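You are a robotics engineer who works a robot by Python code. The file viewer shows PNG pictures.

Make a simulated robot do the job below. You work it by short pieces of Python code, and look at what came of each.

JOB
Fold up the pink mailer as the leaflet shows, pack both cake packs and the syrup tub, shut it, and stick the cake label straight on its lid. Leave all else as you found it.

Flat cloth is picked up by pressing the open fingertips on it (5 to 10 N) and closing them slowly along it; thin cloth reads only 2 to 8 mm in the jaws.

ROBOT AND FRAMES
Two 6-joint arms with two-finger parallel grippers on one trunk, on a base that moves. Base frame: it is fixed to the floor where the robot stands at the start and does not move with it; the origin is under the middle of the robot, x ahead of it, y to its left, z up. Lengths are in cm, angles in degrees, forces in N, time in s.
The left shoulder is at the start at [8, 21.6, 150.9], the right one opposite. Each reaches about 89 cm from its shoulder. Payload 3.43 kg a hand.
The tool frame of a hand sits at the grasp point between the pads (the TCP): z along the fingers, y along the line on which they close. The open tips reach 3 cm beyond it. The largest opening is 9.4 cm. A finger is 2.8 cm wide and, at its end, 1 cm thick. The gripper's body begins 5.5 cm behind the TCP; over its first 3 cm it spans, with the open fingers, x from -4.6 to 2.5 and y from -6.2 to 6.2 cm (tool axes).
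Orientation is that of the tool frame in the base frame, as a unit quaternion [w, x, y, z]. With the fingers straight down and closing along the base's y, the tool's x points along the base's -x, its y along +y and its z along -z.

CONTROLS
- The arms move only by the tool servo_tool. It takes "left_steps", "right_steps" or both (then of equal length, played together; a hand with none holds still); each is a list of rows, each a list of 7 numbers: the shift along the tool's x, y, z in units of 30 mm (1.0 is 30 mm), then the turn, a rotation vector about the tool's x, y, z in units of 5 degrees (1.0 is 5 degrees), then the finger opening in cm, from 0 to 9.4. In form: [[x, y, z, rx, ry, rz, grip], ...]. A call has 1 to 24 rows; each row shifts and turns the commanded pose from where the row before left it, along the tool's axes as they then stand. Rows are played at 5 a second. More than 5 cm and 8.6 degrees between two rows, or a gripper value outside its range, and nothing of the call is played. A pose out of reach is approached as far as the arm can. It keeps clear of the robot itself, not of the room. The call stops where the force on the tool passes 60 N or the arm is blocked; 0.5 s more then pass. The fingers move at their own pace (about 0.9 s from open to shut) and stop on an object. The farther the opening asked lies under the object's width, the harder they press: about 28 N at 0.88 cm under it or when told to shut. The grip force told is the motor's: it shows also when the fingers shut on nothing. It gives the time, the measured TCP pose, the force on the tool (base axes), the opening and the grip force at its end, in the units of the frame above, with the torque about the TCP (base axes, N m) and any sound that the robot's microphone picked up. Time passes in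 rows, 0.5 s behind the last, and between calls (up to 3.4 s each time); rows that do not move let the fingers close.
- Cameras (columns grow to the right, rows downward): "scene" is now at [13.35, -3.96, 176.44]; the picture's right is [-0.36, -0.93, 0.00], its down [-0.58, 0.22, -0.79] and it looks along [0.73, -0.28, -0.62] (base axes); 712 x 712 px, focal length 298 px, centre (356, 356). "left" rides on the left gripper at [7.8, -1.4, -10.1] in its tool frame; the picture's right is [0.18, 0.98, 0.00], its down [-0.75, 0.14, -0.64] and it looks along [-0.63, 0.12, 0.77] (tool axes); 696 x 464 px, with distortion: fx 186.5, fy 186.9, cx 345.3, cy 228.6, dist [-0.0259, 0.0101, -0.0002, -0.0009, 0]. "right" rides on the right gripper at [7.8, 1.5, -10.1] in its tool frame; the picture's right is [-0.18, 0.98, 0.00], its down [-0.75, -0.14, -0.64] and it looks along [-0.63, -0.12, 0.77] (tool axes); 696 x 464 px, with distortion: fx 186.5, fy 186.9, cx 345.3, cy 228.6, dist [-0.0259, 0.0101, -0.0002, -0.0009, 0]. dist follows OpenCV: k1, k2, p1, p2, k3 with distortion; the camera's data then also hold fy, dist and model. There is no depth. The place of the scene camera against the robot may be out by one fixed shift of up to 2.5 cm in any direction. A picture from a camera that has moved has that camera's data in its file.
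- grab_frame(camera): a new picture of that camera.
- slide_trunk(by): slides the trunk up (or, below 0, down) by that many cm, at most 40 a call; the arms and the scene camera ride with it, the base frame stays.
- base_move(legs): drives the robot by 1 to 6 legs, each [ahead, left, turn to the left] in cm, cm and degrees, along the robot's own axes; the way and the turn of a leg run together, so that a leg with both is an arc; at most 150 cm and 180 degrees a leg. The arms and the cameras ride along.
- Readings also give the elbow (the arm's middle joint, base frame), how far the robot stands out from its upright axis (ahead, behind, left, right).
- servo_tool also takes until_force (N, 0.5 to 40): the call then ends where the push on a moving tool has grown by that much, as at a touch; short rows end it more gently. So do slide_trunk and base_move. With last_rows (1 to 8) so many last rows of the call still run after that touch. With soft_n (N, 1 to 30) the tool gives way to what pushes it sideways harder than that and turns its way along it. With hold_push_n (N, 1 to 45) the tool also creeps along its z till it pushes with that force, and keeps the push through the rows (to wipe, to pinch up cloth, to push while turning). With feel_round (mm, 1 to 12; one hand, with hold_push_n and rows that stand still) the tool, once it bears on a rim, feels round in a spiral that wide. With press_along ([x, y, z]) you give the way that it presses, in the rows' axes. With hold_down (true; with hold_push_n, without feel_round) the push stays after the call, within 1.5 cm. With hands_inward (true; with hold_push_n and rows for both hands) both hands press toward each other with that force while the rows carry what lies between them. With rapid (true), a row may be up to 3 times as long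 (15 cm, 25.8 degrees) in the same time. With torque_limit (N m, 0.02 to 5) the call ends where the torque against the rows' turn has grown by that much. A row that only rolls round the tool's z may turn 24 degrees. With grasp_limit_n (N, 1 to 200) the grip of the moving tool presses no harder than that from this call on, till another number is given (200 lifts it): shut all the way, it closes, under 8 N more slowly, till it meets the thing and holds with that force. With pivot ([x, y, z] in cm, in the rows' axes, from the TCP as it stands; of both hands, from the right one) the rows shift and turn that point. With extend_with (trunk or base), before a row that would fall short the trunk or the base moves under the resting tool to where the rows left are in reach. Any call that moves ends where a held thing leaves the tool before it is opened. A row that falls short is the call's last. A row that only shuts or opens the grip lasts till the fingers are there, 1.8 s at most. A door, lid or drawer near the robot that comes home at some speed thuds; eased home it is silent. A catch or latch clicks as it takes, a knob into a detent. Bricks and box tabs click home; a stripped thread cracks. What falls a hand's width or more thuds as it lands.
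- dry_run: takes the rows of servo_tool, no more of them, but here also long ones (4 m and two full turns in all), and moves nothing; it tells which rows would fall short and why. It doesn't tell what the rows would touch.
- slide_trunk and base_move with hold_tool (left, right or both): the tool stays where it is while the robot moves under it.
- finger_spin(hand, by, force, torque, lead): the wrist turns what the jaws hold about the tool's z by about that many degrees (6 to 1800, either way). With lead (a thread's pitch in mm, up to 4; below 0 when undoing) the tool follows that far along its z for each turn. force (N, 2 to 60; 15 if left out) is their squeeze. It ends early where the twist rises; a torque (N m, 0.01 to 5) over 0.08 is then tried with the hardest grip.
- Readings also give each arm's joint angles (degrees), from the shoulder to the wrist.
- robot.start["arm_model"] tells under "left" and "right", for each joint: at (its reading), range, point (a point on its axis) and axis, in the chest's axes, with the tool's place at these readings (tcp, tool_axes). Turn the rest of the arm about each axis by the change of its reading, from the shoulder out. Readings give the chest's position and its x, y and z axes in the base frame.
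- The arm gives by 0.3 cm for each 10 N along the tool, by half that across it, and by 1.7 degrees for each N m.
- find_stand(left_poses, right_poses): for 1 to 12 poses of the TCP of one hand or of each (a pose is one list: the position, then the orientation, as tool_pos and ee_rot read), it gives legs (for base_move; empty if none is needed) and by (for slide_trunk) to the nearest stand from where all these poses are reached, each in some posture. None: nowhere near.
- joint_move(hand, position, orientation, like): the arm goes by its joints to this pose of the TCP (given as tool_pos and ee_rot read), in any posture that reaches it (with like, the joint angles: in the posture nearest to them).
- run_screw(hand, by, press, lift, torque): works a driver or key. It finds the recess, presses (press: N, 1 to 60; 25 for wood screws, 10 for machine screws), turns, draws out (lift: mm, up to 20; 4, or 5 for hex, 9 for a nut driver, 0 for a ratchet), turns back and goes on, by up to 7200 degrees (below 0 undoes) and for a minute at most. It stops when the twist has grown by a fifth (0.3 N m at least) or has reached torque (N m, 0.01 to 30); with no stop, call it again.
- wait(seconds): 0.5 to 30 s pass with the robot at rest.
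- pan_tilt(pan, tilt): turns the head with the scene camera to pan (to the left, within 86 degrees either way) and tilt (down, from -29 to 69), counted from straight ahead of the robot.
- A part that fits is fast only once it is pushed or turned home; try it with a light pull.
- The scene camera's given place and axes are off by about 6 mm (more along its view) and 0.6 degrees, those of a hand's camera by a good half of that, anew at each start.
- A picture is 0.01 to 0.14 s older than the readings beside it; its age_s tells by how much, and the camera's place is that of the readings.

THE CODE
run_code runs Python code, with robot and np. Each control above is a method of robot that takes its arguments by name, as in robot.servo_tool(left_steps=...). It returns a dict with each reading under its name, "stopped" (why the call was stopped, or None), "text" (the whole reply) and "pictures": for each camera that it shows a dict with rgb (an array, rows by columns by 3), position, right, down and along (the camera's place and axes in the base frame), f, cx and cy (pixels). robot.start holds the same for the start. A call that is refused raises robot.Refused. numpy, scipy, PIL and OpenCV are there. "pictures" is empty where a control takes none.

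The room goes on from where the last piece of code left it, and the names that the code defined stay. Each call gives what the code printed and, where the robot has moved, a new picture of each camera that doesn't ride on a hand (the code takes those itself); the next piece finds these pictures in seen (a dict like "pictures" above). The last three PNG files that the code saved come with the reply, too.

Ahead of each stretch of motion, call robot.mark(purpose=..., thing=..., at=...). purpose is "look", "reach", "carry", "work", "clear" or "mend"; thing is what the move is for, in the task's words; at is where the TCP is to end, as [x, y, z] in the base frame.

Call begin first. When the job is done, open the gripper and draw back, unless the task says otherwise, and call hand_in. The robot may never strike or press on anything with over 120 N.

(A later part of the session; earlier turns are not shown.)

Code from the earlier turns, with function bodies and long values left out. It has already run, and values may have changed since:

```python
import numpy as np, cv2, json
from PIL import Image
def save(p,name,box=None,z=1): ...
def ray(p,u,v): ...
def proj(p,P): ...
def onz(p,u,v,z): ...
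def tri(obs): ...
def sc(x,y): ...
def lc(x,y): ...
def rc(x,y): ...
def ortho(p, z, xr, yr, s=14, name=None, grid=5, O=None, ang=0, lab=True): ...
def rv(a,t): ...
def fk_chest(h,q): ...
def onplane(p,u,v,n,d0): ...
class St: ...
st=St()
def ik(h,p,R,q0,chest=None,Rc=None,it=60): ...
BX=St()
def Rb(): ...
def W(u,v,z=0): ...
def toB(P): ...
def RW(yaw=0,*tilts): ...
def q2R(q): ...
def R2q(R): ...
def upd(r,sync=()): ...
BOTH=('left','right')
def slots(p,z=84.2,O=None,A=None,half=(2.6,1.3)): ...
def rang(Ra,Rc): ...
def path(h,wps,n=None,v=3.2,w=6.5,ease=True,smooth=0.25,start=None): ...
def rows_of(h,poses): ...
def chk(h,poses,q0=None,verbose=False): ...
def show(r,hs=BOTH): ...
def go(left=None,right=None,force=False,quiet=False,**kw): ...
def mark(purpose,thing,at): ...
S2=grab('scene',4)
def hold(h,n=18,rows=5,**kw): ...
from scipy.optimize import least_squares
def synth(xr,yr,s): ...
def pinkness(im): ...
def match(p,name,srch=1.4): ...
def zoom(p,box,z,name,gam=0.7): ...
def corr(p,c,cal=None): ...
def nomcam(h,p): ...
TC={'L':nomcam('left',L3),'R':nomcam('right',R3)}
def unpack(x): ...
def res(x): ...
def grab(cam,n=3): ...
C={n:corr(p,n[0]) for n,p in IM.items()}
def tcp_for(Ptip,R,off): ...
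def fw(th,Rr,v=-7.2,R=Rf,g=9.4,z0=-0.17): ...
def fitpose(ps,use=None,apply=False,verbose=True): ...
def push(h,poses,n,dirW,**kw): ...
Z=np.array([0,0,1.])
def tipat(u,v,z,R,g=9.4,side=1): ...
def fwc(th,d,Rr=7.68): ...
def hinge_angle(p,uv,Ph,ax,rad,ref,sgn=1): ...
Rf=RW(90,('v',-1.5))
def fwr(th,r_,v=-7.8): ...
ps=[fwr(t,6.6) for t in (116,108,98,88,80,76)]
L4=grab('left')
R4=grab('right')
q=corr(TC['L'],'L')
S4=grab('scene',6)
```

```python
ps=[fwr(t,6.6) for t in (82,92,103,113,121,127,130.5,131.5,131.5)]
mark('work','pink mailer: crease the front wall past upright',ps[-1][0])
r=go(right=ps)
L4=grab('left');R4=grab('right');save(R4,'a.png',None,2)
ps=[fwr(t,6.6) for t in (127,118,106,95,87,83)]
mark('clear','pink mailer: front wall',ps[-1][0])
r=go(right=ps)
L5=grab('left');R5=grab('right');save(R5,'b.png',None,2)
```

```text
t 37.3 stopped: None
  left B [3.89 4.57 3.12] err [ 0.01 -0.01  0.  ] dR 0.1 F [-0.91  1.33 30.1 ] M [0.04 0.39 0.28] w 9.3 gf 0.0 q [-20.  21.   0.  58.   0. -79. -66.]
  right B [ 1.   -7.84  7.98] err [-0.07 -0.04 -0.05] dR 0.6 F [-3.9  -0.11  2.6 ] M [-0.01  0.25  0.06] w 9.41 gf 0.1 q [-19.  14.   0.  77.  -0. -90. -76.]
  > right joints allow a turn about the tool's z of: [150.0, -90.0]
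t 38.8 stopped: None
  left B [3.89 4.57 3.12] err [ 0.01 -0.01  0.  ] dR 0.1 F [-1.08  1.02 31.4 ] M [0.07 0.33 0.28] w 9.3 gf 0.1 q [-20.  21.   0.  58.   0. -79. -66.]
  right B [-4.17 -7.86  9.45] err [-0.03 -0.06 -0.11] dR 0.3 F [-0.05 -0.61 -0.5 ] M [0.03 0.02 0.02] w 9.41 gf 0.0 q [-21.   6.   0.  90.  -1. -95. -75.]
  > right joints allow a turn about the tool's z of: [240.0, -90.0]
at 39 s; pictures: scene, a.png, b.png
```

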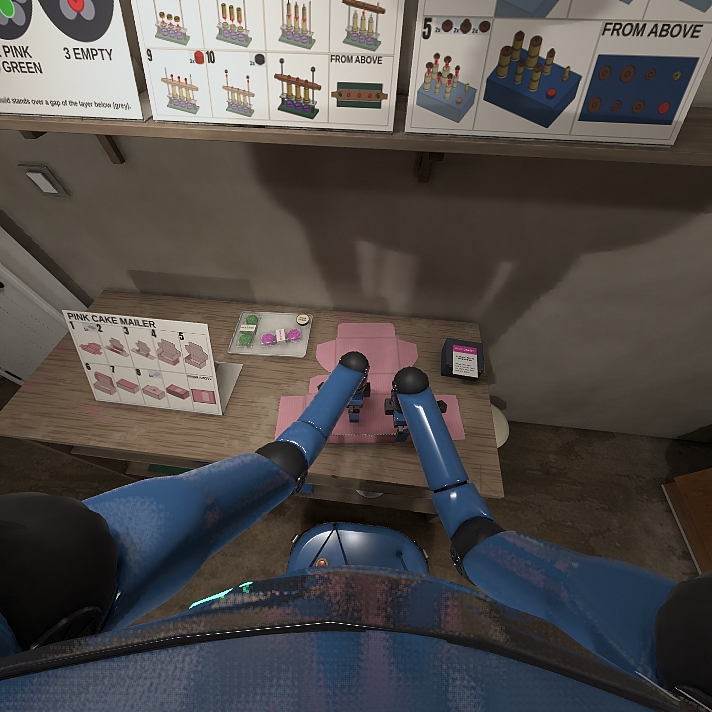

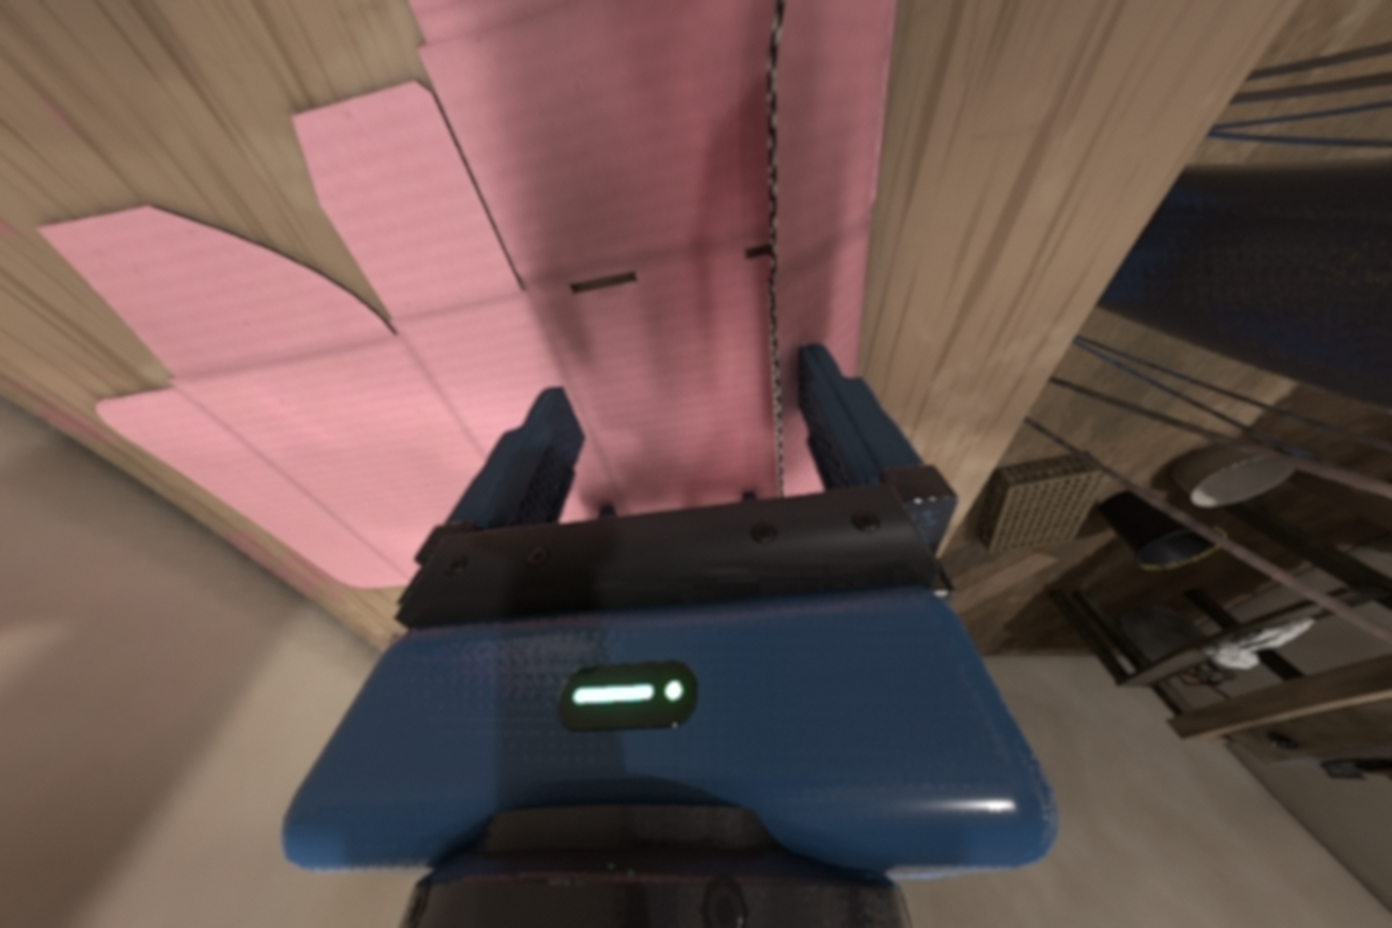

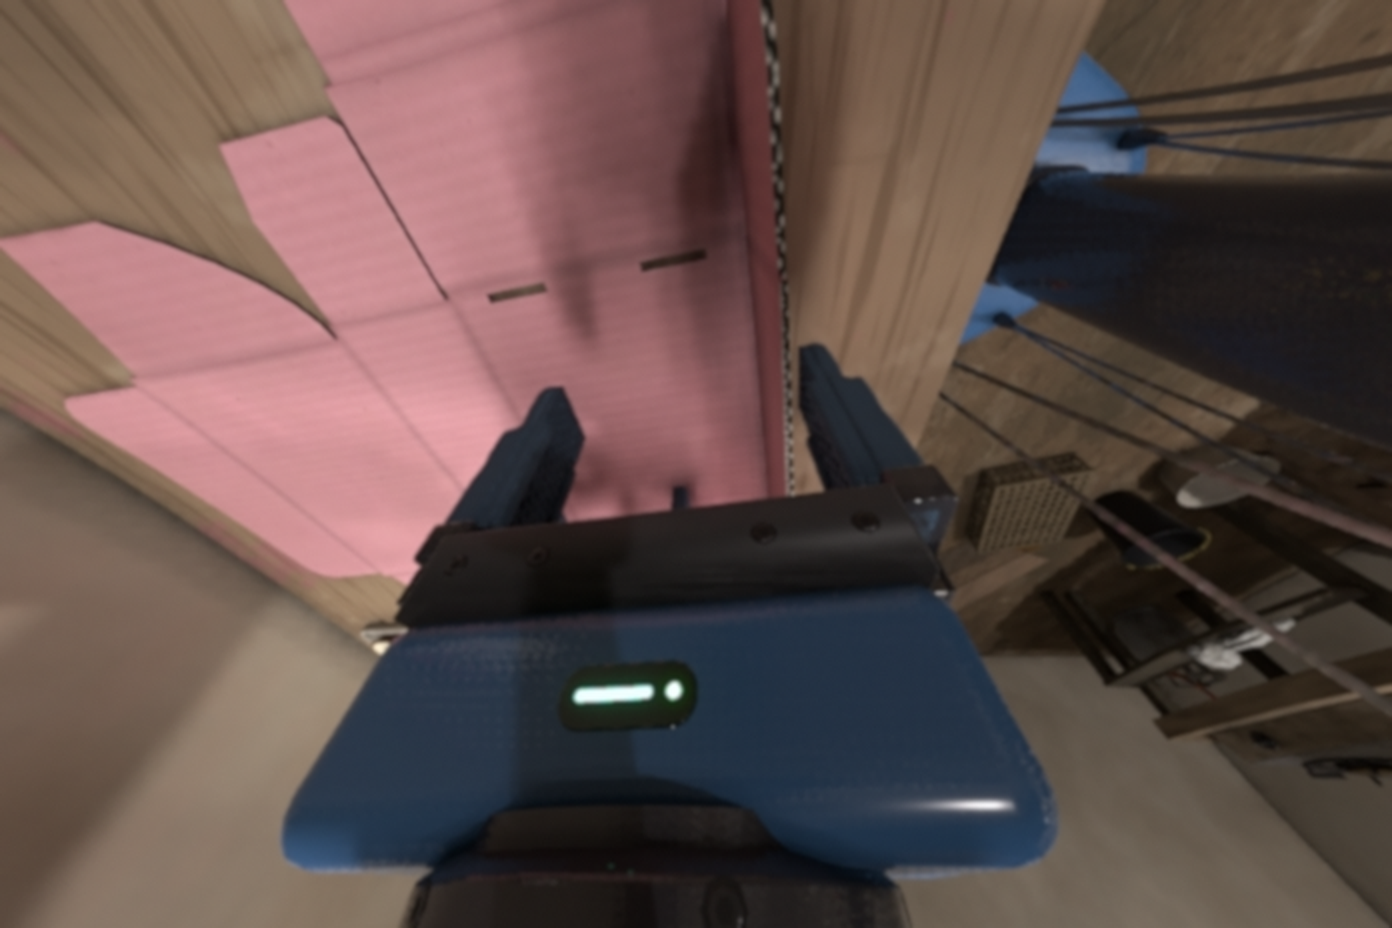

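```python
PAN={}
def addp(n,par,pt,ax,poly): PAN[n]=(par,np.array([*pt,-0.08]),np.array([*ax,0.]),np.array([[*q,-0.08] for q in poly]))
addp('base',None,(0,0),(1,0),[(-7.85,-12.25),(7.85,-12.25),(7.85,12.25),(-7.85,12.25)])
addp('F','base',(-7.85,0),(0,1),[(-7.85,-12),(-7.85,12),(-15.6,12),(-15.6,-12)])
addp('B','base',(7.85,0),(0,-1),[(7.85,-12),(7.85,12),(15.7,12),(15.7,-12)])
addp('lid','B',(15.7,0),(0,-1),[(15.7,-11.15),(15.7,11.15),(31,11.15),(31,-11.15)])
addp('T','lid',(31,0),(0,-1),[(31,-10.8),(31,10.8),(36.6,10.7),(37.7,10.1),(38.1,9),(38.1,-9),(37.7,-10.1),(36.6,-10.7)])
for s_,n in ((1,'L'),(-1,'R')):
    m=lambda P:[(a,s_*b) for a,b in P]
    e=[(8.15,12),(8.15,19.45),(13.9,19.45),(15.1,17.1),(15.45,12)]
    addp('eF'+n,'F',(0,s_*12),(s_,0),m([(-a,b) for a,b in e])); addp('eB'+n,'B',(0,s_*12),(s_,0),m(e))
    addp('w'+n,'lid',(0,s_*11.15),(s_,0),m([(15.95,11.15),(16.2,12.3),(16.9,13.6),(18.3,15.3),(20.2,16.8),(22.6,18.05),(27.9,18.05),(30.2,11.15)]))
    addp('O'+n,'base',(0,s_*12.25),(s_,0),m([(-7.95,12.25),(7.95,12.25),(7.95,20.05),(-7.95,20.05)]))
    addp('S'+n,'O'+n,(0,s_*20.05),(s_,0),m([(-7.55,20.05),(7.55,20.05),(7.55,20.7),(-7.55,20.7)]))
    addp('I'+n,'S'+n,(0,s_*20.7),(s_,0),m([(-7.55,20.7),(7.55,20.7),(7.25,28.4),(-7.25,28.4)]))
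ANG={n:0. for n in PAN}
def T_(n,ang=None):
    ang=ANG if ang is None else {**ANG,**ang}
    par,pt,ax,poly=PAN[n]
    if par is None: return np.eye(3),np.zeros(3)
    Rp,tp=T_(par,ang); Rl=rv(ax,ang[n]); return Rp@Rl,Rp@(pt-Rl@pt)+tp
def PB(n,u,v,z=-0.08,ang=None):
    R,t=T_(n,ang); return R@np.array([u,v,z])+t
def PW(n,u,v,z=-0.08,ang=None): return W(*PB(n,u,v,z,ang))
def overlay(p,name,box=None,z=2,ang=None,only=None,extra=(),gam=0.8):
    im=(255*(p['rgb']/255.)**gam).astype(np.uint8); box=box or (0,0,im.shape[1],im.shape[0])
    im=np.array(Image.fromarray(im).crop(box).resize((int((box[2]-box[0])*z),int((box[3]-box[1])*z)),Image.BICUBIC))
    def line(P,col):
        d=P-p['position']; ok=(d@p['along'])/np.linalg.norm(d,axis=1)>0.35; uv=(proj(p,P)+.5-box[:2])*z
        for i in range(0,len(P)-1,2):
            if ok[i] and ok[i+1]: cv2.line(im,tuple((uv[i]*8).astype(int)),tuple((uv[i+1]*8).astype(int)),col,1,cv2.LINE_AA,3)
    for n in (only if only is not None else PAN):
        R,t=T_(n,ang); V=(PAN[n][3]@R.T+t)@Rb().T+BX.O
        for a,b in zip(V,np.roll(V,-1,0)): line(np.linspace(a,b,2*max(1,int(np.linalg.norm(a-b)))),(0,255,0) if n in('base','lid') or n[0] in 'eI' else (0,255,255))
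    for P in extra:
        uv=(proj(p,P)+.5-box[:2])*z; cv2.circle(im,tuple(uv.astype(int)),4,(255,255,0),1)
    Image.fromarray(im).save(name)
def fitang(n,obsv,ang=None,x0=None):
    """obsv: list of (p,(u,v) pixel, (a,b) flat point or ((a,b),(c,d)) flat edge [,panel])"""
    ns=[n] if isinstance(n,str) else list(n)
    def f(x):
        a={**(ang or {}),**dict(zip(ns,x))}; out=[]
        for o in obsv:
            p,uv,g=o[:3]; pn=o[3] if len(o)>3 else ns[-1]; oo,d=ray(p,uv[0]-.5,uv[1]-.5)
            if np.ndim(g)==1:
                P=PW(pn,*g,ang=a)-oo; out+=list(P-d*(P@d))
            else:
                A_,B_=PW(pn,*g[0],ang=a),PW(pn,*g[1],ang=a); nn=np.cross(B_-A_,d); out.append((A_-oo)@nn/np.linalg.norm(nn))
        return out
    s_=least_squares(f,x0 or [ANG[k]+1 for k in ns]); return s_.x.round(1),np.round(s_.fun,2)
ANG['F']=90
print(fitang('F',[(R4,(773/2,250/2),((-15.6,-12),(-15.6,12)))],x0=[130]),fitang('F',[(R5,(782/2,255/2),((-15.6,-12),(-15.6,12)))]))
overlay(R5,'a.png');overlay(L5,'b.png')
```

```text
(array([131.5]), array([-0.])) (array([87.9]), array([-0.]))
at 39 s; pictures: a.png, b.png
```

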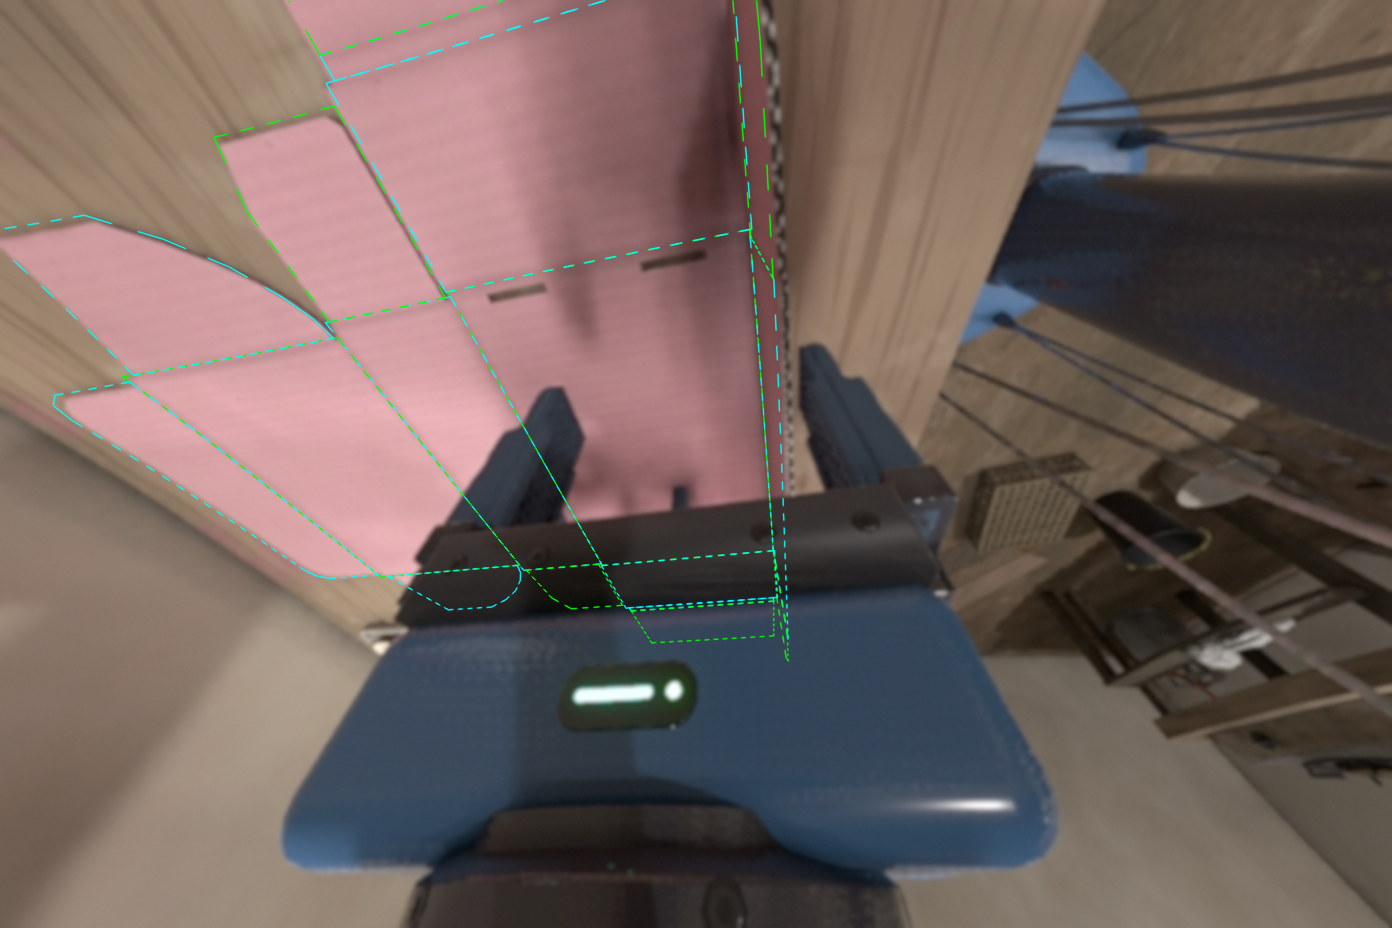

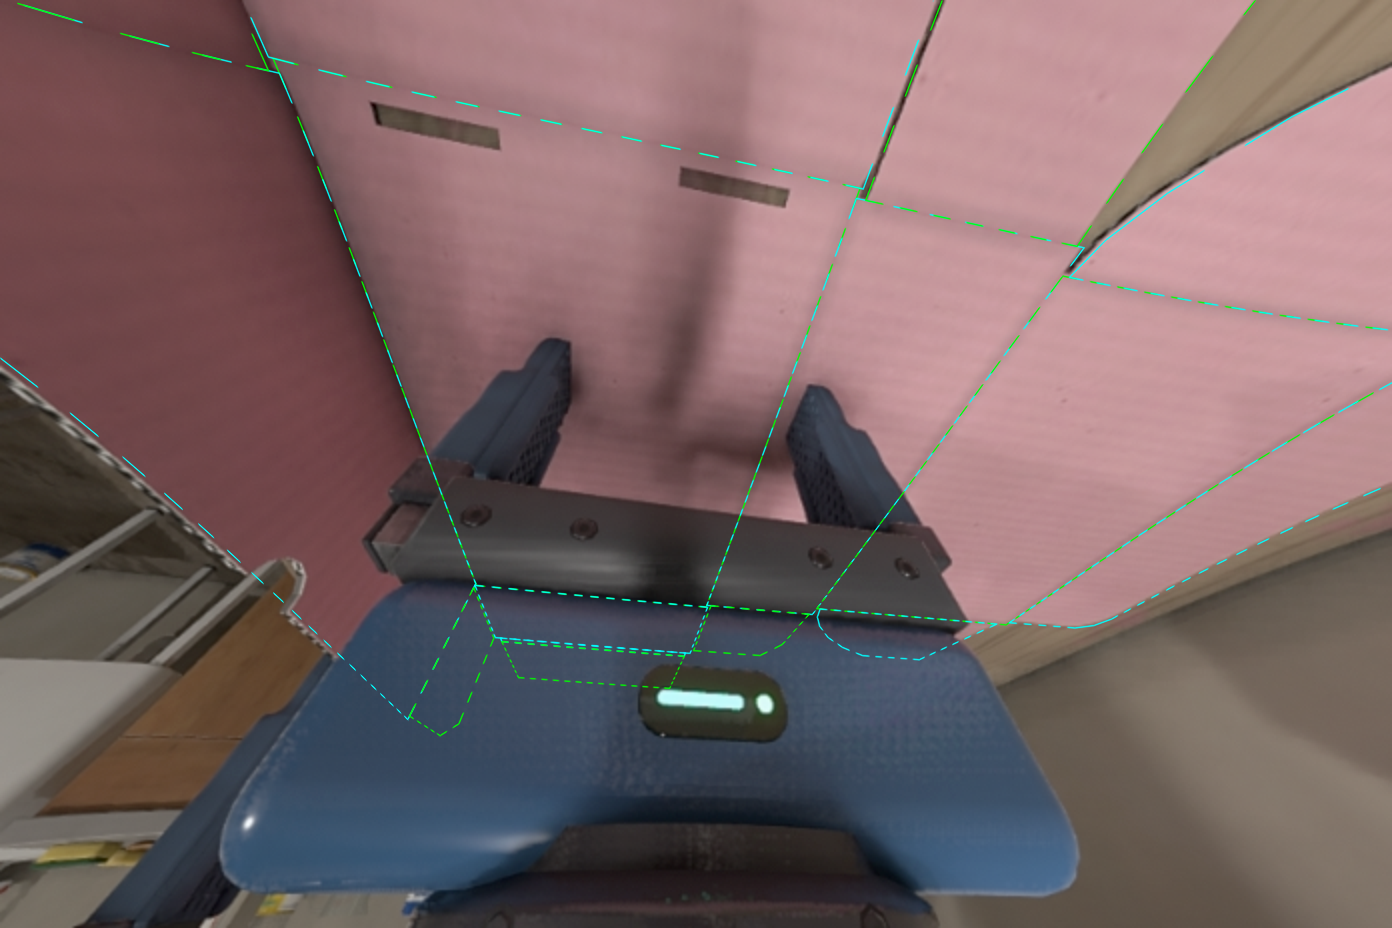

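```python
ANG['F']=88
def hboxes(h,g):
    cy=-1.45 if h=='left' else 1.5; B={}
    for s_,n in((1,'+'),(-1,'-')):
        B['tip'+n]=((-1.4,1.4),sorted((s_*g/2,s_*(g/2+.95))),(0.3,3)); B['fin'+n]=((-1.4,1.4),sorted((s_*g/2,s_*(g/2+1.5))),(-5.5,0.3))
    y=max(5.4,g/2+1.5); B['body']=((-2.5,2.5),(-y,y),(-11,-5.5)); B['motor']=((-4.7,-2.5),(-2.6,2.6),(-10.5,-5.5))
    B['flange']=((-3.6,3.6),(-3.6,3.6),(-18,-11)); B['cam']=((6.2,10.4),(cy-2,cy+2),(-13,-9)); B['brk']=((2.5,7),(cy-1.5,cy+1.5),(-13,-10.5))
    return {k:np.array(v,float) for k,v in B.items()}
def polypts(V,step=0.5):
    from matplotlib.path import Path
    return None
_PP={}
for n,(par,pt,ax,poly) in PAN.items():
    V=poly[:,:2]; gx,gy=np.meshgrid(np.arange(V[:,0].min(),V[:,0].max(),.7),np.arange(V[:,1].min(),V[:,1].max(),.7)); Pp=np.c_[gx.ravel(),gy.ravel()]
    Pp=np.array([x for x in Pp if cv2.pointPolygonTest(V.astype(np.float32),(float(x[0]),float(x[1])),False)>=0]).reshape(-1,2)
    E=np.concatenate([np.linspace(a,b,int(np.linalg.norm(a-b)/.3)+2) for a,b in zip(V,np.roll(V,-1,0))]); Pp=np.r_[Pp,E]; _PP[n]=np.c_[Pp,np.full(len(Pp),-0.08)]
def sdbox(P,b):
    q=np.abs(P-b.mean(1))-(b[:,1]-b[:,0])/2; return np.linalg.norm(np.maximum(q,0),axis=1)+np.minimum(q.max(1),0)
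def sdcap(P,a,b,r_):
    t=np.clip((P-a)@(b-a)/((b-a)@(b-a)),0,1); return np.linalg.norm(P-a-t[:,None]*(b-a),axis=1)-r_
def boxpts(b,n=4): return np.stack(np.meshgrid(*[np.linspace(*b[i],n) for i in range(3)]),-1).reshape(-1,3)
OBST={}
def handpts(h,pose): return np.concatenate([boxpts(b) for b in hboxes(h,pose[2]).values()])@pose[1].T+pose[0]
def clear(h,pose,ang=None,q=None,other=None,lim=1.0):
    p,R,g=pose; B=hboxes(h,g); out={}; S={}
    for n in PAN:
        Rr,t=T_(n,ang); S[n]=(_PP[n]@Rr.T+t)@Rb().T+BX.O
    S.update(OBST)
    if other is not None: S['OTHER']=handpts('left' if h=='right' else 'right',other)
    el=None
    if q is not None: pts=fk_chest(h,q)[2]@st.Rc.T+st.chest; el=pts[3]
    wr=p+R@[0,0,-20.5]
    for n,P in S.items():
        Pt=(P-p)@R
        for k,b in B.items():
            d=sdbox(Pt,b).min()-.08
            if d<(lim if n!='OTHER' else 2.5): out[k+'/'+n]=round(d,2)
        d=np.linalg.norm(P-wr,axis=1).min()-4.7
        if el is not None: d=min(d,sdcap(P,wr,el,4.5).min())
        if d<lim+.5: out['arm/'+n]=round(d,1)
    for k,b in B.items():
        d=(boxpts(b,2)@R.T+p)[:,2].min()-85.0
        if d<lim: out[k+'/table']=round(d,2)
    if wr[2]-4.7-85<lim: out['wrist/table']=round(wr[2]-4.7-85,1)
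    return out
def sim(h,poses,angs=None,other=None,lim=0.8,q0=None,every=1,skip=()):
    q=st.q[h] if q0 is None else q0
    for i,ps_ in enumerate(poses):
        q1,e,er,_=ik(h,ps_[0],ps_[1],q); dq=np.abs(q1-q).max(); q=q1
        if i%every and i!=len(poses)-1 and e<.15 and er<.6: continue
        a=angs[min(i,len(angs)-1)] if isinstance(angs,list) else angs; o=other[min(i,len(other)-1)] if isinstance(other,list) else other
        c={k:float(v) for k,v in clear(h,ps_,a,q,o,lim).items() if not any(s_ in k for s_ in skip)}
        print(i,toB(ps_[0]).round(1),'q',np.delete(q,2).round().astype(int),'dq%d'%dq,'!!UNREACH %.1f %.1f'%(e,er) if e>.15 or er>.6 else '',c)
    return q
# obstacles from the pictures
print('disp',tri([(C['L1'],339/2,441/2),(C['S1'],882/2,150+450/2)]),toB(onz(C['L1'],339/2,441/2,85)),toB(onz(C['L1'],288/2,486/2,85)))
lab=[tri([(C['L1'],*a),(C['R1'],*b),(corr(S2,'S'),220+c[0]/4-.5,300+c[1]/4-.5)]) for a,b,c in [((16/2,317/2),(1076/2,531/2),(1033,311)),((171/2,349/2),(1170/2,530/2),(931,297)),((247/2,464/2),(1103/2,597/2),(932,180)),((116/2,423/2),(1025/2,598/2),(1029,194))]]
for x,e in lab: print('label',x,toB(x),e)
print('leaflet',[toB(onz(C['S1'],u/2,150+v/2,85)) for u,v in((443,530),(484,429),(189,503))],toB(tri([(C['S1'],207,325),(C['S0'],155,449)])[0]))
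print('tray',[toB(onz(corr(S2,'S'),220+u/4,300+v/4,86.5)) for u,v in((30,213),(342,228),(373,58),(85,45))])
```

```text
disp (array([ 69.51, -39.13,  87.94]), [4.08, 4.08]) [ 25.18 -27.17  -0.2 ] [ 33.18 -37.3   -0.2 ]
label [ 60.89 -49.16  92.15] [  9.9  -33.94   6.95] [0.18, 0.13, 0.16]
label [ 62.81 -41.58  92.37] [ 11.21 -26.23   7.17] [0.12, 0.19, 0.21]
label [ 73.41 -44.23  92.83] [ 21.99 -28.03   7.63] [0.1, 0.11, 0.01]
label [ 70.41 -52.02  92.74] [ 19.62 -36.02   7.54] [1.13, 0.4, 0.93]
leaflet [array([ 0.97, 45.62, -0.2 ]), array([19.46, 43.06, -0.2 ]), array([ 5.77, 87.02, -0.2 ])] [15.74 43.55 25.57]
tray [array([23.12, 48.41,  1.3 ]), array([21.44, 21.21,  1.3 ]), array([40.9 , 19.94,  1.3 ]), array([42.63, 47.67,  1.3 ])]
at 39 s; pictures: none, as the robot has not moved
```

```python
def blockpts(u,v,z,s=1.0): return np.stack(np.meshgrid(*[np.linspace(a,b,int((b-a)/s)+2) for a,b in(u,v,z)]),-1).reshape(-1,3)@Rb().T+BX.O
OBST['disp']=blockpts((14,28),(-40,-24.3),(0,7.6)); OBST['label']=blockpts((9.5,15),(-34.5,-26),(6.8,7.4))
OBST['leaflet']=np.array([W(u+ (15*t),v,26*t) for t in np.linspace(0,1,20) for u,v in zip(np.linspace(1,5.8,30),np.linspace(43.5,87,30))]+[W(u,43,0) for u in range(1,20)]+[W(19-3*t,43,26*t) for t in np.linspace(0,1,20)])
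OBST['tray']=blockpts((21.5,42),(20,48),(0,1.5),1.5)
def earpose(n,ang,gam,rr,dd,g,flip=False,dn=0.0):
    """pinch an ear: tip centre at rr from the wall's crease and dd from the ear's crease"""
    su=1 if n[1]=='B' else -1; sv=1 if n[2]=='L' else -1
    R,t=T_(n,ang); a=R@[0,sv,0]; r_=R@[su,0,0]; nn=R@[0,0,1]
    z=-(np.cos(np.radians(gam))*a+np.sin(np.radians(gam))*r_); y=-nn*sv*(-1 if flip else 1); Rt=Rb()@np.c_[np.cross(y,z),y,z]
    P=PW(n,su*(7.85+rr),sv*(12+dd),-0.08+dn,ang)
    return (P-Rt@[0,0,3],Rt,g)
ch0=st.chest.copy(); st.chest=ch0+[0,0,-8]
Rs=RW(0,('u',-1.5)); pl=tipat(11.3,19.85,-0.1,Rs)
RH=(W(-0.7,-2.5,3),RW(90),8.0)
q=sim('left',[pl],other=RH); sim('right',[(W(-0.7,-2.5,11.5),RW(90),8.0),RH])
ths=list(range(0,133,6)); angs=[{'B':t,'eBL':35*max(0,np.cos(np.radians(min(t,90))))} for t in ths]
ps=[earpose('eBL',a,32*np.sin(np.radians(min(a['B'],90))),5.3,2.0,0.5) for a in angs]
ap=path('left',[ps[0]],start=pl)
q=sim('left',ap,q0=q,every=100)
q=sim('left',ps,angs,q0=q,other=RH,every=2,skip=('tip+/eBL','tip-/eBL','fin+/eBL','fin-/eBL'))
st.chest=ch0
```

```text
0 [11.3 15.2  3. ] q [ -5  25  66   2 -91  10] dq75  {'tip-/B': 0.15, 'tip+/eBL': 0.32, 'tip+/table': 0.08, 'tip-/table': 0.35}
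0 [-0.7 -2.5 11.5] q [ -26   17   94    0 -111  -70] dq15  {}
1 [-0.7 -2.5  3. ] q [-26  15  81   0 -96 -70] dq14  {'tip+/base': -0.0, 'tip-/base': -0.0, 'tip+/table': 0.2, 'tip-/table': 0.2}
0 [11.4 15.3  3. ] q [ -4  25  66   3 -91  10] dq1  {'tip-/B': 0.28, 'tip+/eBL': 0.12, 'tip+/table': -0.09, 'tip-/table': 0.47}
9 [13.2 16.1  2.8] q [ 14  38  26  55 -82 -26] dq4  {'tip+/eBL': 0.2, 'tip+/table': 0.28}
0 [13.2 16.1  2.8] q [ 14  38  26  55 -82 -26] dq0  {'tip+/table': 0.28}
2 [12.8 16.1  3.8] q [ 15  34  36  54 -86 -31] dq4  {}
4 [12.2 16.2  4.7] q [ 15  31  42  55 -88 -39] dq3  {}
6 [11.6 16.3  5.5] q [ 15  29  47  55 -90 -48] dq4  {}
8 [10.8 16.4  6. ] q [ 16  27  51  56 -92 -58] dq5  {}
10 [10.  16.4  6.4] q [ 16  25  55  56 -93 -70] dq5  {}
12 [ 9.1 16.5  6.7] q [ 16  23  58  56 -95 -82] dq6  {}
14 [ 8.3 16.5  6.8] q [ 17  21  61  57 -95 -95] dq6  {}
16 [ 7.1 16.5  6.8] q [  17   17   67   57  -94 -106] dq5  {}
18 [ 5.7 16.5  6.5] q [  18   11   75   60  -89 -116] dq5  {}
20 [ 4.4 16.5  5.9] q [  19    6   78   63  -84 -128] dq6  {}
22 [ 3.2 16.5  5. ] q [  20    2   79   68  -79 -142] dq7  {'cam/IL': 0.78, 'cam/table': -0.08}
at 39 s; pictures: none, as the robot has not moved
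```

```python
upd(st.r,BOTH)
pL=path('left',[(W(5,6.5,8),RW(-78),9.4),(W(11.3,15.3,11.7),Rs,9.4)],n=16)
pR=path('right',[(W(-3.9,-7.6,11.6),RW(90),9.4),(W(-3,-6,12),RW(90),9.0),(W(-0.7,-2.5,11.7),RW(90),8.0)],n=16)
sim('left',pL,other=pR,every=3);sim('right',pR,other=pL,every=3)
mark('reach','pink mailer: base panel (right hand) and back wall ear (left hand)',W(11.3,15.3,3.7))
r=go(pL,pR)
print(st.chest)
r=upd(robot.slide_trunk(by=-8),BOTH); show(r); print(st.chest)
L5=grab('left');overlay(L5,'a.png')
```

```text
0 [4.  4.8 3.7] q [-20  21  59   0 -80 -64] dq1  {'tip-/base': 0.72, 'tip+/B': 0.73}
3 [5.5 7.2 8.3] q [-16  20  69   0 -89 -50] dq5  {}
6 [7.1 9.4 9.2] q [-13  21  69   1 -90 -34] dq5  {}
9 [ 8.7 11.6 10.2] q [-10  22  69   1 -91 -17] dq5  {}
12 [10.2 13.8 11.1] q [ -7  24  68   1 -92  -1] dq5  {}
15 [11.3 15.3 11.7] q [ -5  25  67   2 -92  10] dq1  {}
0 [-4.1 -7.8  9.6] q [-21   6  90   0 -95 -75] dq0  {'tip+/F': 0.6}
3 [-3.9 -7.6 11.1] q [-21   7  92   0 -99 -75] dq1  {'tip+/F': 0.56}
6 [-3.2 -6.4 11.9] q [ -22    9   91    0 -100  -74] dq0  {}
9 [-2.3 -5.  11.9] q [-24  11  88   0 -99 -72] dq1  {}
12 [-1.3 -3.5 11.8] q [-25  13  85   0 -98 -71] dq1  {}
15 [-0.7 -2.5 11.7] q [-26  15  83   0 -98 -70] dq0  {}
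t 43.2 stopped: None
  left B [11.26 15.53 10.27] err [-0.04  0.23 -1.43] dR 0.3 F [-0.9  -0.07 -0.3 ] M [ 0.    0.   -0.02] w 9.38 gf 0.1 q [ -5.  24.   0.  66.   1. -90.  10.]
  right B [-0.67 -2.49 11.73] err [0.03 0.01 0.03] dR 0.4 F [ 0.37  0.33 -0.6 ] M [ 0.06  0.   -0.03] w 8.02 gf 0.0 q [-26.  14.   0.  84.   0. -98. -70.]
  > left joints allow a turn about the tool's z of: [180.0, -160.0]
  > right joints allow a turn about the tool's z of: [240.0, -100.0]
[  5.89  -6.6  150.85]
t 44.8 stopped: None
  left B [11.14 15.59  3.02] err [0. 0. 0.] dR 0.0 F [-2.78  0.88 12.9 ] M [-0.06  0.19 -0.04] w 9.36 gf 0.1 q [ -4.  24.   0.  67.   2. -91.  10.]
  right B [-0.76 -2.59  3.77] err [0. 0. 0.] dR 0.0 F [0.47 0.34 0.3 ] M [ 0.01  0.   -0.01] w 8.02 gf 0.1 q [-26.  14.   0.  84.   0. -98. -70.]
[  5.91  -6.53 142.87]
at 45 s; pictures: scene, a.png
```

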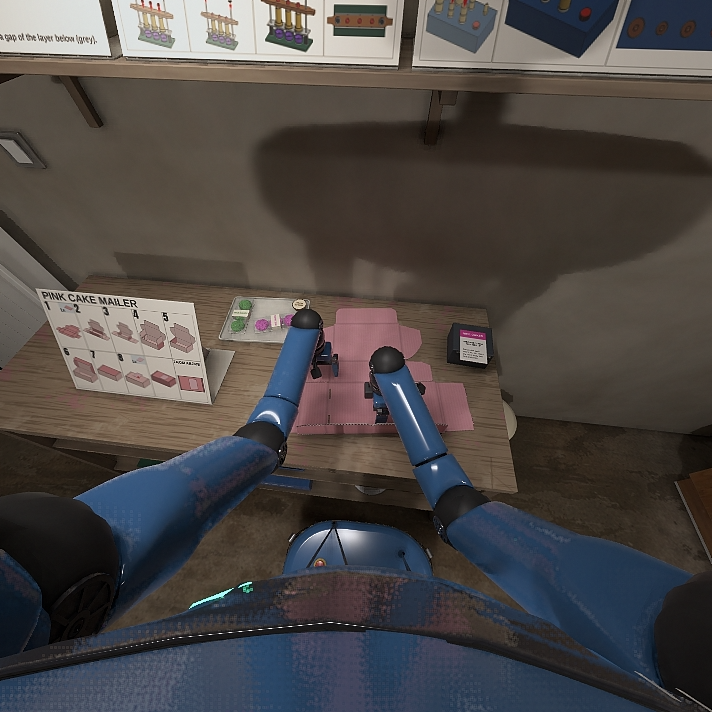

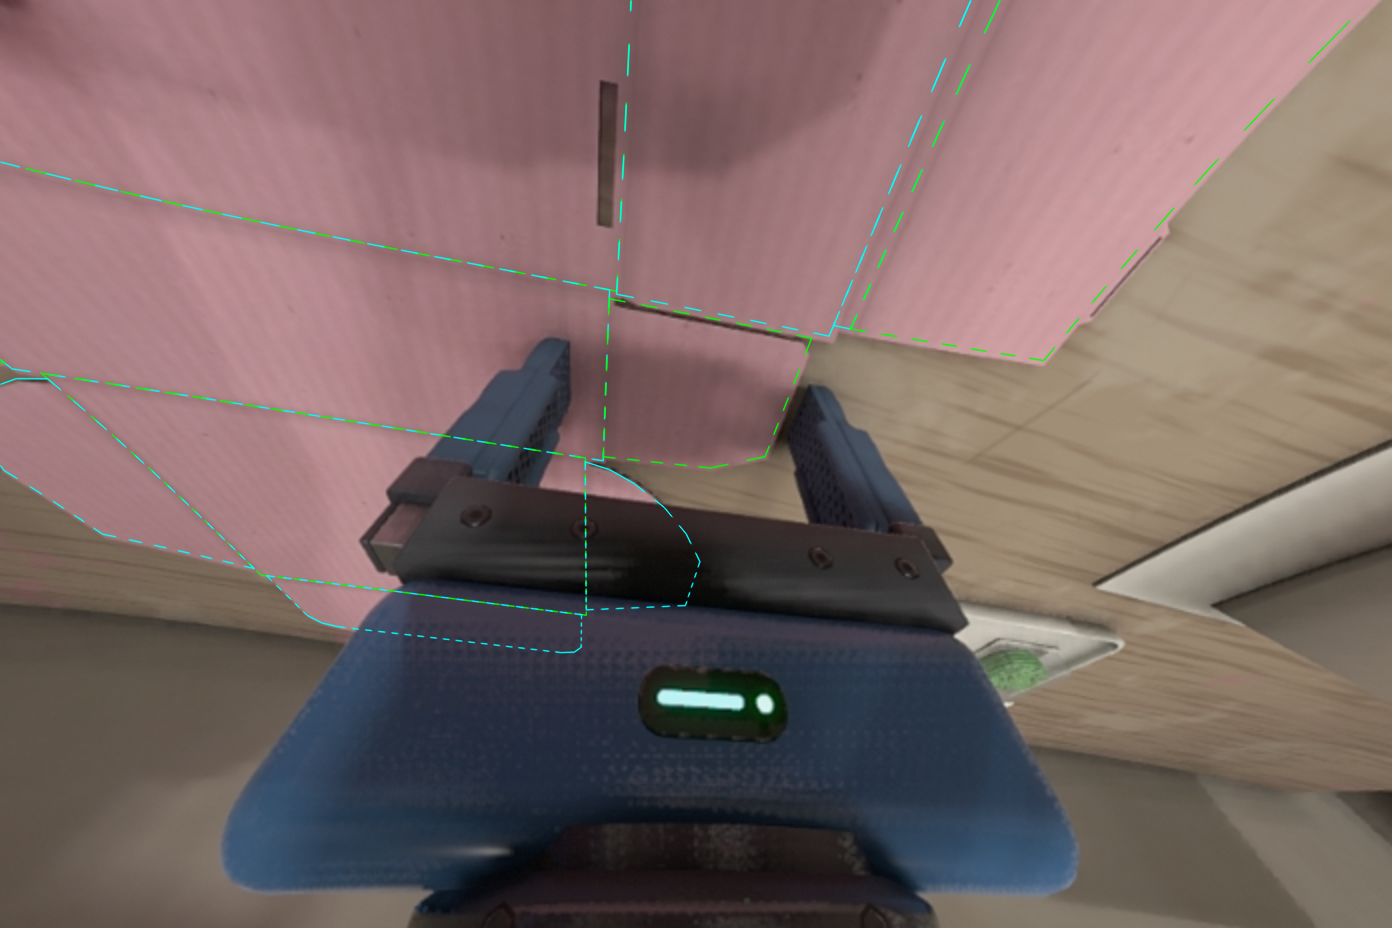

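```python
st.cp['left']=W(11.2,15.55,2.3)
mark('work','pink mailer: hold the base panel down',W(-0.76,-2.6,3))
r=go(left=[(W(11.2,15.45,2.8),Rs,9.4),(W(11.2,15.3,2.95),Rs,9.4),(W(11.2,15.2,2.95),Rs,9.4)],right=[(st.cp['right']+[0,0,z],st.cR['right'],8.0) for z in(-.3,-.55,-.65)])
r=hold('right',28,5)
print(toB(st.p['left']+st.R['left']@[0,4.7,3]),toB(st.p['left']+st.R['left']@[0,-4.7,3]))
```

```text
t 45.8 stopped: None
  left B [11.25 15.21  3.01] err [0.05 0.01 0.06] dR 0.3 F [ 0.32 -0.18  0.2 ] M [-0.06  0.02  0.04] w 9.4 gf 0.0 q [ -5.  24.   0.  68.   1. -92.  10.]
  right B [-0.76 -2.54  3.18] err [-0.    0.05  0.06] dR 0.0 F [ 0.14 -0.49  0.  ] M [-0.02 -0.01 -0.02] w 8.01 gf 0.1 q [-26.  14.   0.  83.   0. -97. -70.]
  > left joints allow a turn about the tool's z of: [180.0, -160.0]
  > right joints allow a turn about the tool's z of: [240.0, -100.0]
t 47.1 stopped: None
  left B [11.01 15.22  3.08] err [-0.19  0.02  0.13] dR 0.2 F [ 0.18  0.32 -0.6 ] M [-0.02 -0.    0.02] w 9.4 gf 0.1 q [ -5.  24.   0.  67.   2. -92.  10.]
  right B [-0.77 -2.52  3.14] err [0. 0. 0.] dR 0.0 F [-3.62 -3.7  27.4 ] M [-0.11  0.18 -0.03] w 8.03 gf 0.5 q [-26.  14.   0.  82.   0. -97. -70.]
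  > right joints allow a turn about the tool's z of: [240.0, -100.0]
[11.01 19.84 -0.03] [10.99 10.45  0.19]
at 47 s; pictures: scene
```

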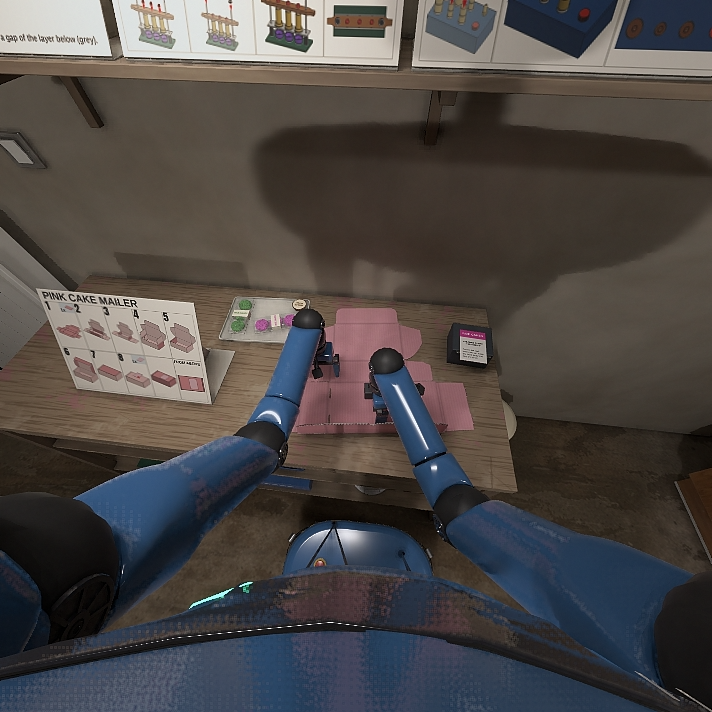

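```python
upd(st.r,('left',))
Rs=RW(0,('u',-2.3)); V=Rb()[:,1]
mark('reach','back wall ear',W(11.1,14.9,3))
ps=[tipat(11.1,19.8,z,Rs) for z in np.arange(-0.05,-0.7,-0.1)]
r=go(left=ps,until_force=3)
print(toB(st.p['left']+st.R['left']@[0,4.7,3]))
r=push('left',[(st.cp['left']+[0,0,-0.1],st.cR['left'],9.4)]*4,3.5,-V)
print(toB(st.p['left']+st.R['left']@[0,4.7,3]))
L5=grab('left');overlay(L5,'a.png',(250,120,470,280),5)
```

```text
t 48.5 stopped: stopped in row 5 (left hand): the force on the tool changed by as much as was asked; the commanded pose now lies on the row's line, as far along as the tool got
  left B [11.12 15.18  3.01] err [0. 0. 0.] dR 0.0 F [0.27 0.42 0.1 ] M [0.11 0.01 0.02] w 9.4 gf 0.0 q [ -5.  25.   0.  67.   2. -91.  10.]
  right B [-0.77 -2.52  3.14] err [0. 0. 0.] dR 0.0 F [-2.66 -4.33 26.7 ] M [-0.14  0.27  0.  ] w 8.03 gf 0.0 q [-26.  14.   0.  82.   0. -97. -70.]
  > left joints allow a turn about the tool's z of: [180.0, -160.0]
  > stopped in row 5 (left hand): the force on the tool changed by as much as was asked; the commanded pose now lies on the row's line, as far along as the tool got
[11.12 19.77 -0.16]
t 49.6 stopped: None
  left B [11.1  15.07  2.93] err [0. 0. 0.] dR 0.0 F [-0.02  1.5   1.6 ] M [0.16 0.02 0.01] w 9.4 gf 0.2 q [ -5.  25.   0.  67.   2. -91.  11.]
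  right B [-0.77 -2.51  3.14] err [-0.    0.01  0.  ] dR 0.0 F [-2.98 -4.15 27.4 ] M [-0.12  0.26  0.01] w 8.03 gf 0.1 q [-26.  14.   0.  82.   0. -97. -70.]
  > left joints allow a turn about the tool's z of: [180.0, -160.0]
[11.1  19.65 -0.24]
at 50 s; pictures: scene, a.png
```

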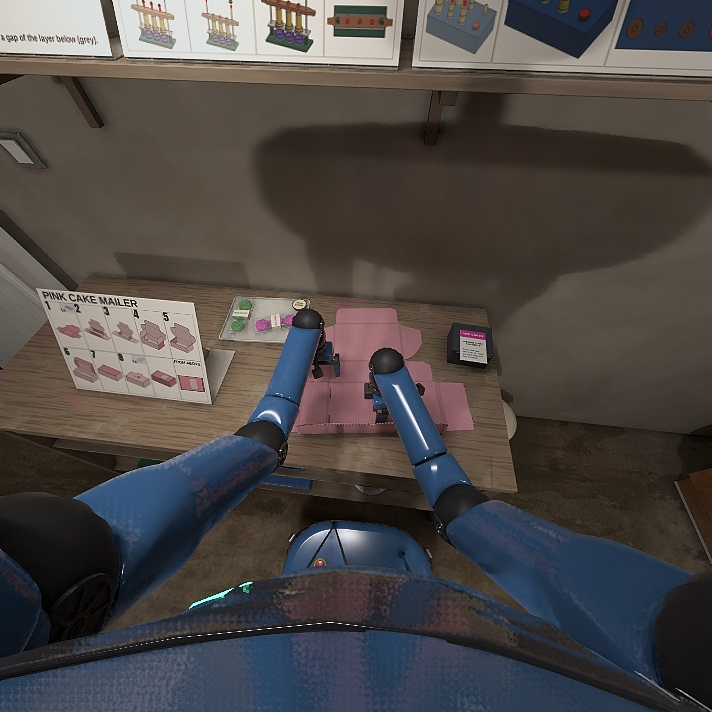

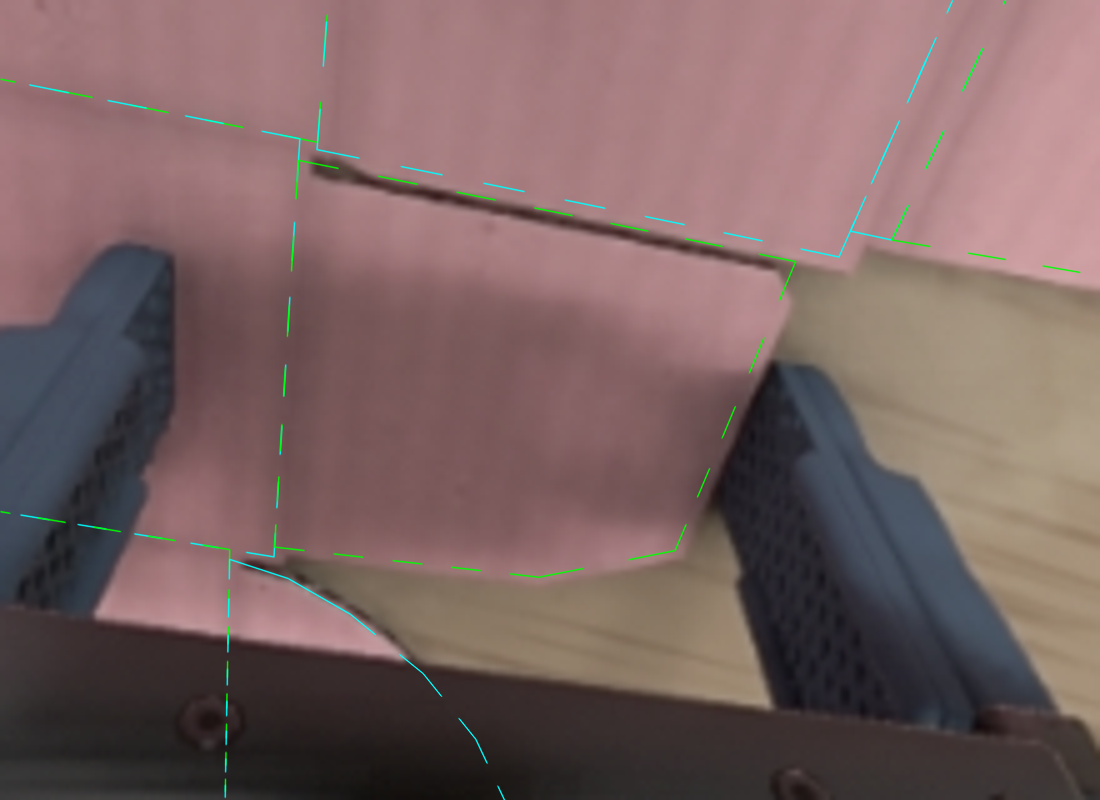

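```python
def edge_lift(h,hinge,outw,thetas,n=4.5,pre=3,shrink=0.05,side=1,tilt=0.3):
    """hinge: world point on the crease; outw: world unit vector from crease to edge"""
    R=st.cR[h]; g=st.g[h]; tip=st.cp[h]+R@[0,side*g/2,3]; d=tip-hinge; a,b=d@outw,d[2]; Rr=np.hypot(a,b)-shrink; t0=np.arctan2(b,a); along=d-a*outw-b*Z
    ps=[(st.cp[h],R,g)]*pre+[(hinge+along+Rr*(np.cos(t0+np.radians(t))*outw+np.sin(t0+np.radians(t))*Z)-R@[0,side*g/2,3],R,g) for t in thetas]
    return push(h,ps,n,-outw*np.cos(tilt)-Z*np.sin(tilt))
mark('work','back wall ear: lift its edge',W(11.1,11.5,9.2))
r=push('left',[(st.cp['left'],st.cR['left'],9.4)]*3,4.5,-V,quiet=True); print(st.f['left']@Rb())
r=edge_lift('left',W(11,12.05,-0.05),V,(0.6,1.8,3.5,6,9,13,17,22,27,32,37,42,47,51,54,55),pre=0,tilt=0.4)
print(toB(st.p['left']+st.R['left']@[0,4.7,3]))
L5=grab('left');overlay(L5,'a.png',(150,50,550,300),3,ang={'eBL':55})
```

```text
[0.47 2.95 2.5 ]
t 53.8 stopped: None
  left B [11.11 11.63  8.97] err [0. 0. 0.] dR 0.0 F [-0.14  0.49 -0.1 ] M [-0.01  0.01 -0.03] w 9.4 gf 0.1 q [  -9.   26.    0.   76.    2. -101.   15.]
  right B [-0.77 -2.52  3.14] err [0. 0. 0.] dR 0.0 F [-2.33 -3.5  27.4 ] M [-0.17  0.28  0.01] w 8.03 gf 0.8 q [-26.  14.   0.  82.   0. -97. -70.]
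  > left joints allow a turn about the tool's z of: [180.0, -150.0]
[11.09 16.22  5.79]
at 54 s; pictures: scene, a.png
```

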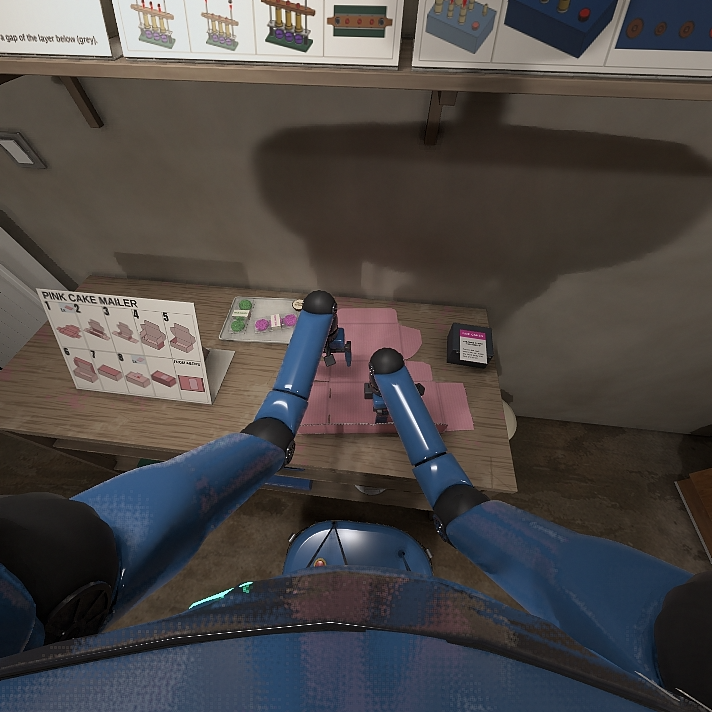

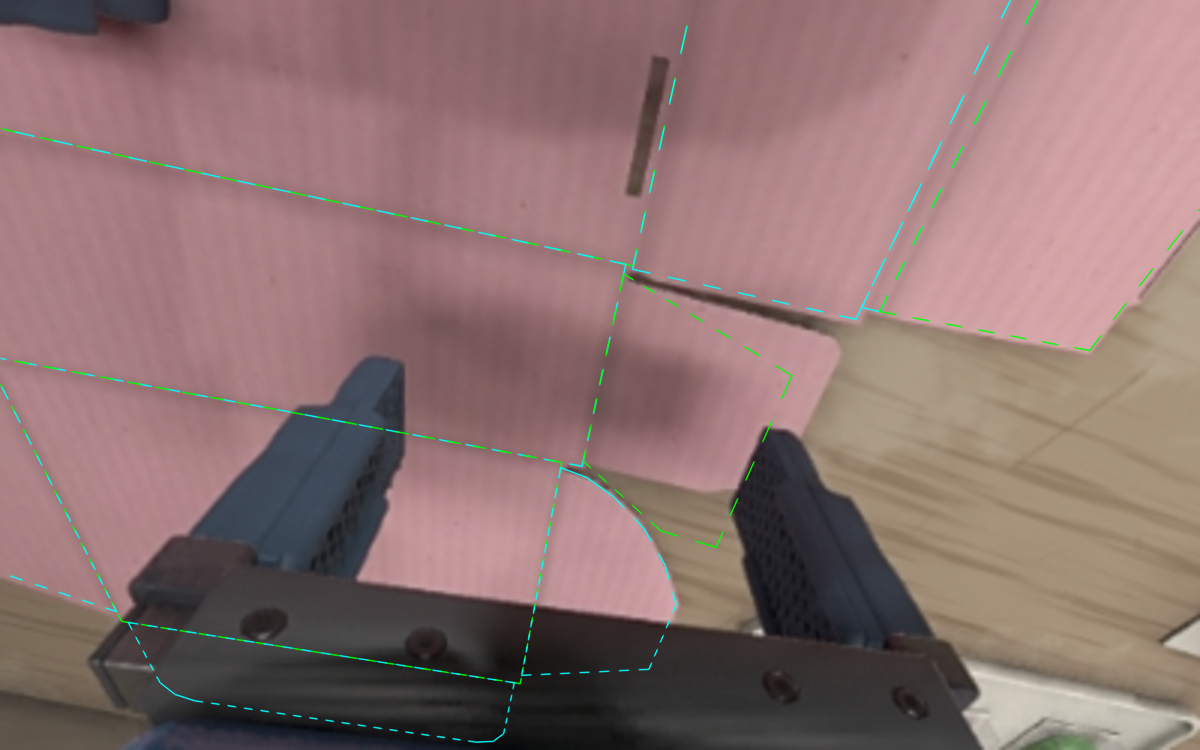

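```python
def px(x,y,box,z): return (box[0]+x/z,box[1]+y/z)
b=(150,50)
print(fitang('eBL',[(L5,px(822,385,b,3),((8.15,19.55),(13.9,19.55)))],x0=[10]),fitang('eBL',[(L5,px(800,328,b,3),((8.25,12),(8.25,19.45)))],x0=[10]),fitang('eBL',[(L5,px(708,492,b,3),(15.1,17.15))],x0=[10]))
S5=grab('scene',6);R5=grab('right');overlay(R5,'a.png',ang={'eBL':10});overlay(L5,'b.png',(300,100,480,240),6,ang={'eBL':10})
```

```text
(array([8.4]), array([-0.])) (array([13.8]), array([0.])) (array([12.8]), array([ 0.  , -0.03, -0.01]))
at 54 s; pictures: a.png, b.png
```

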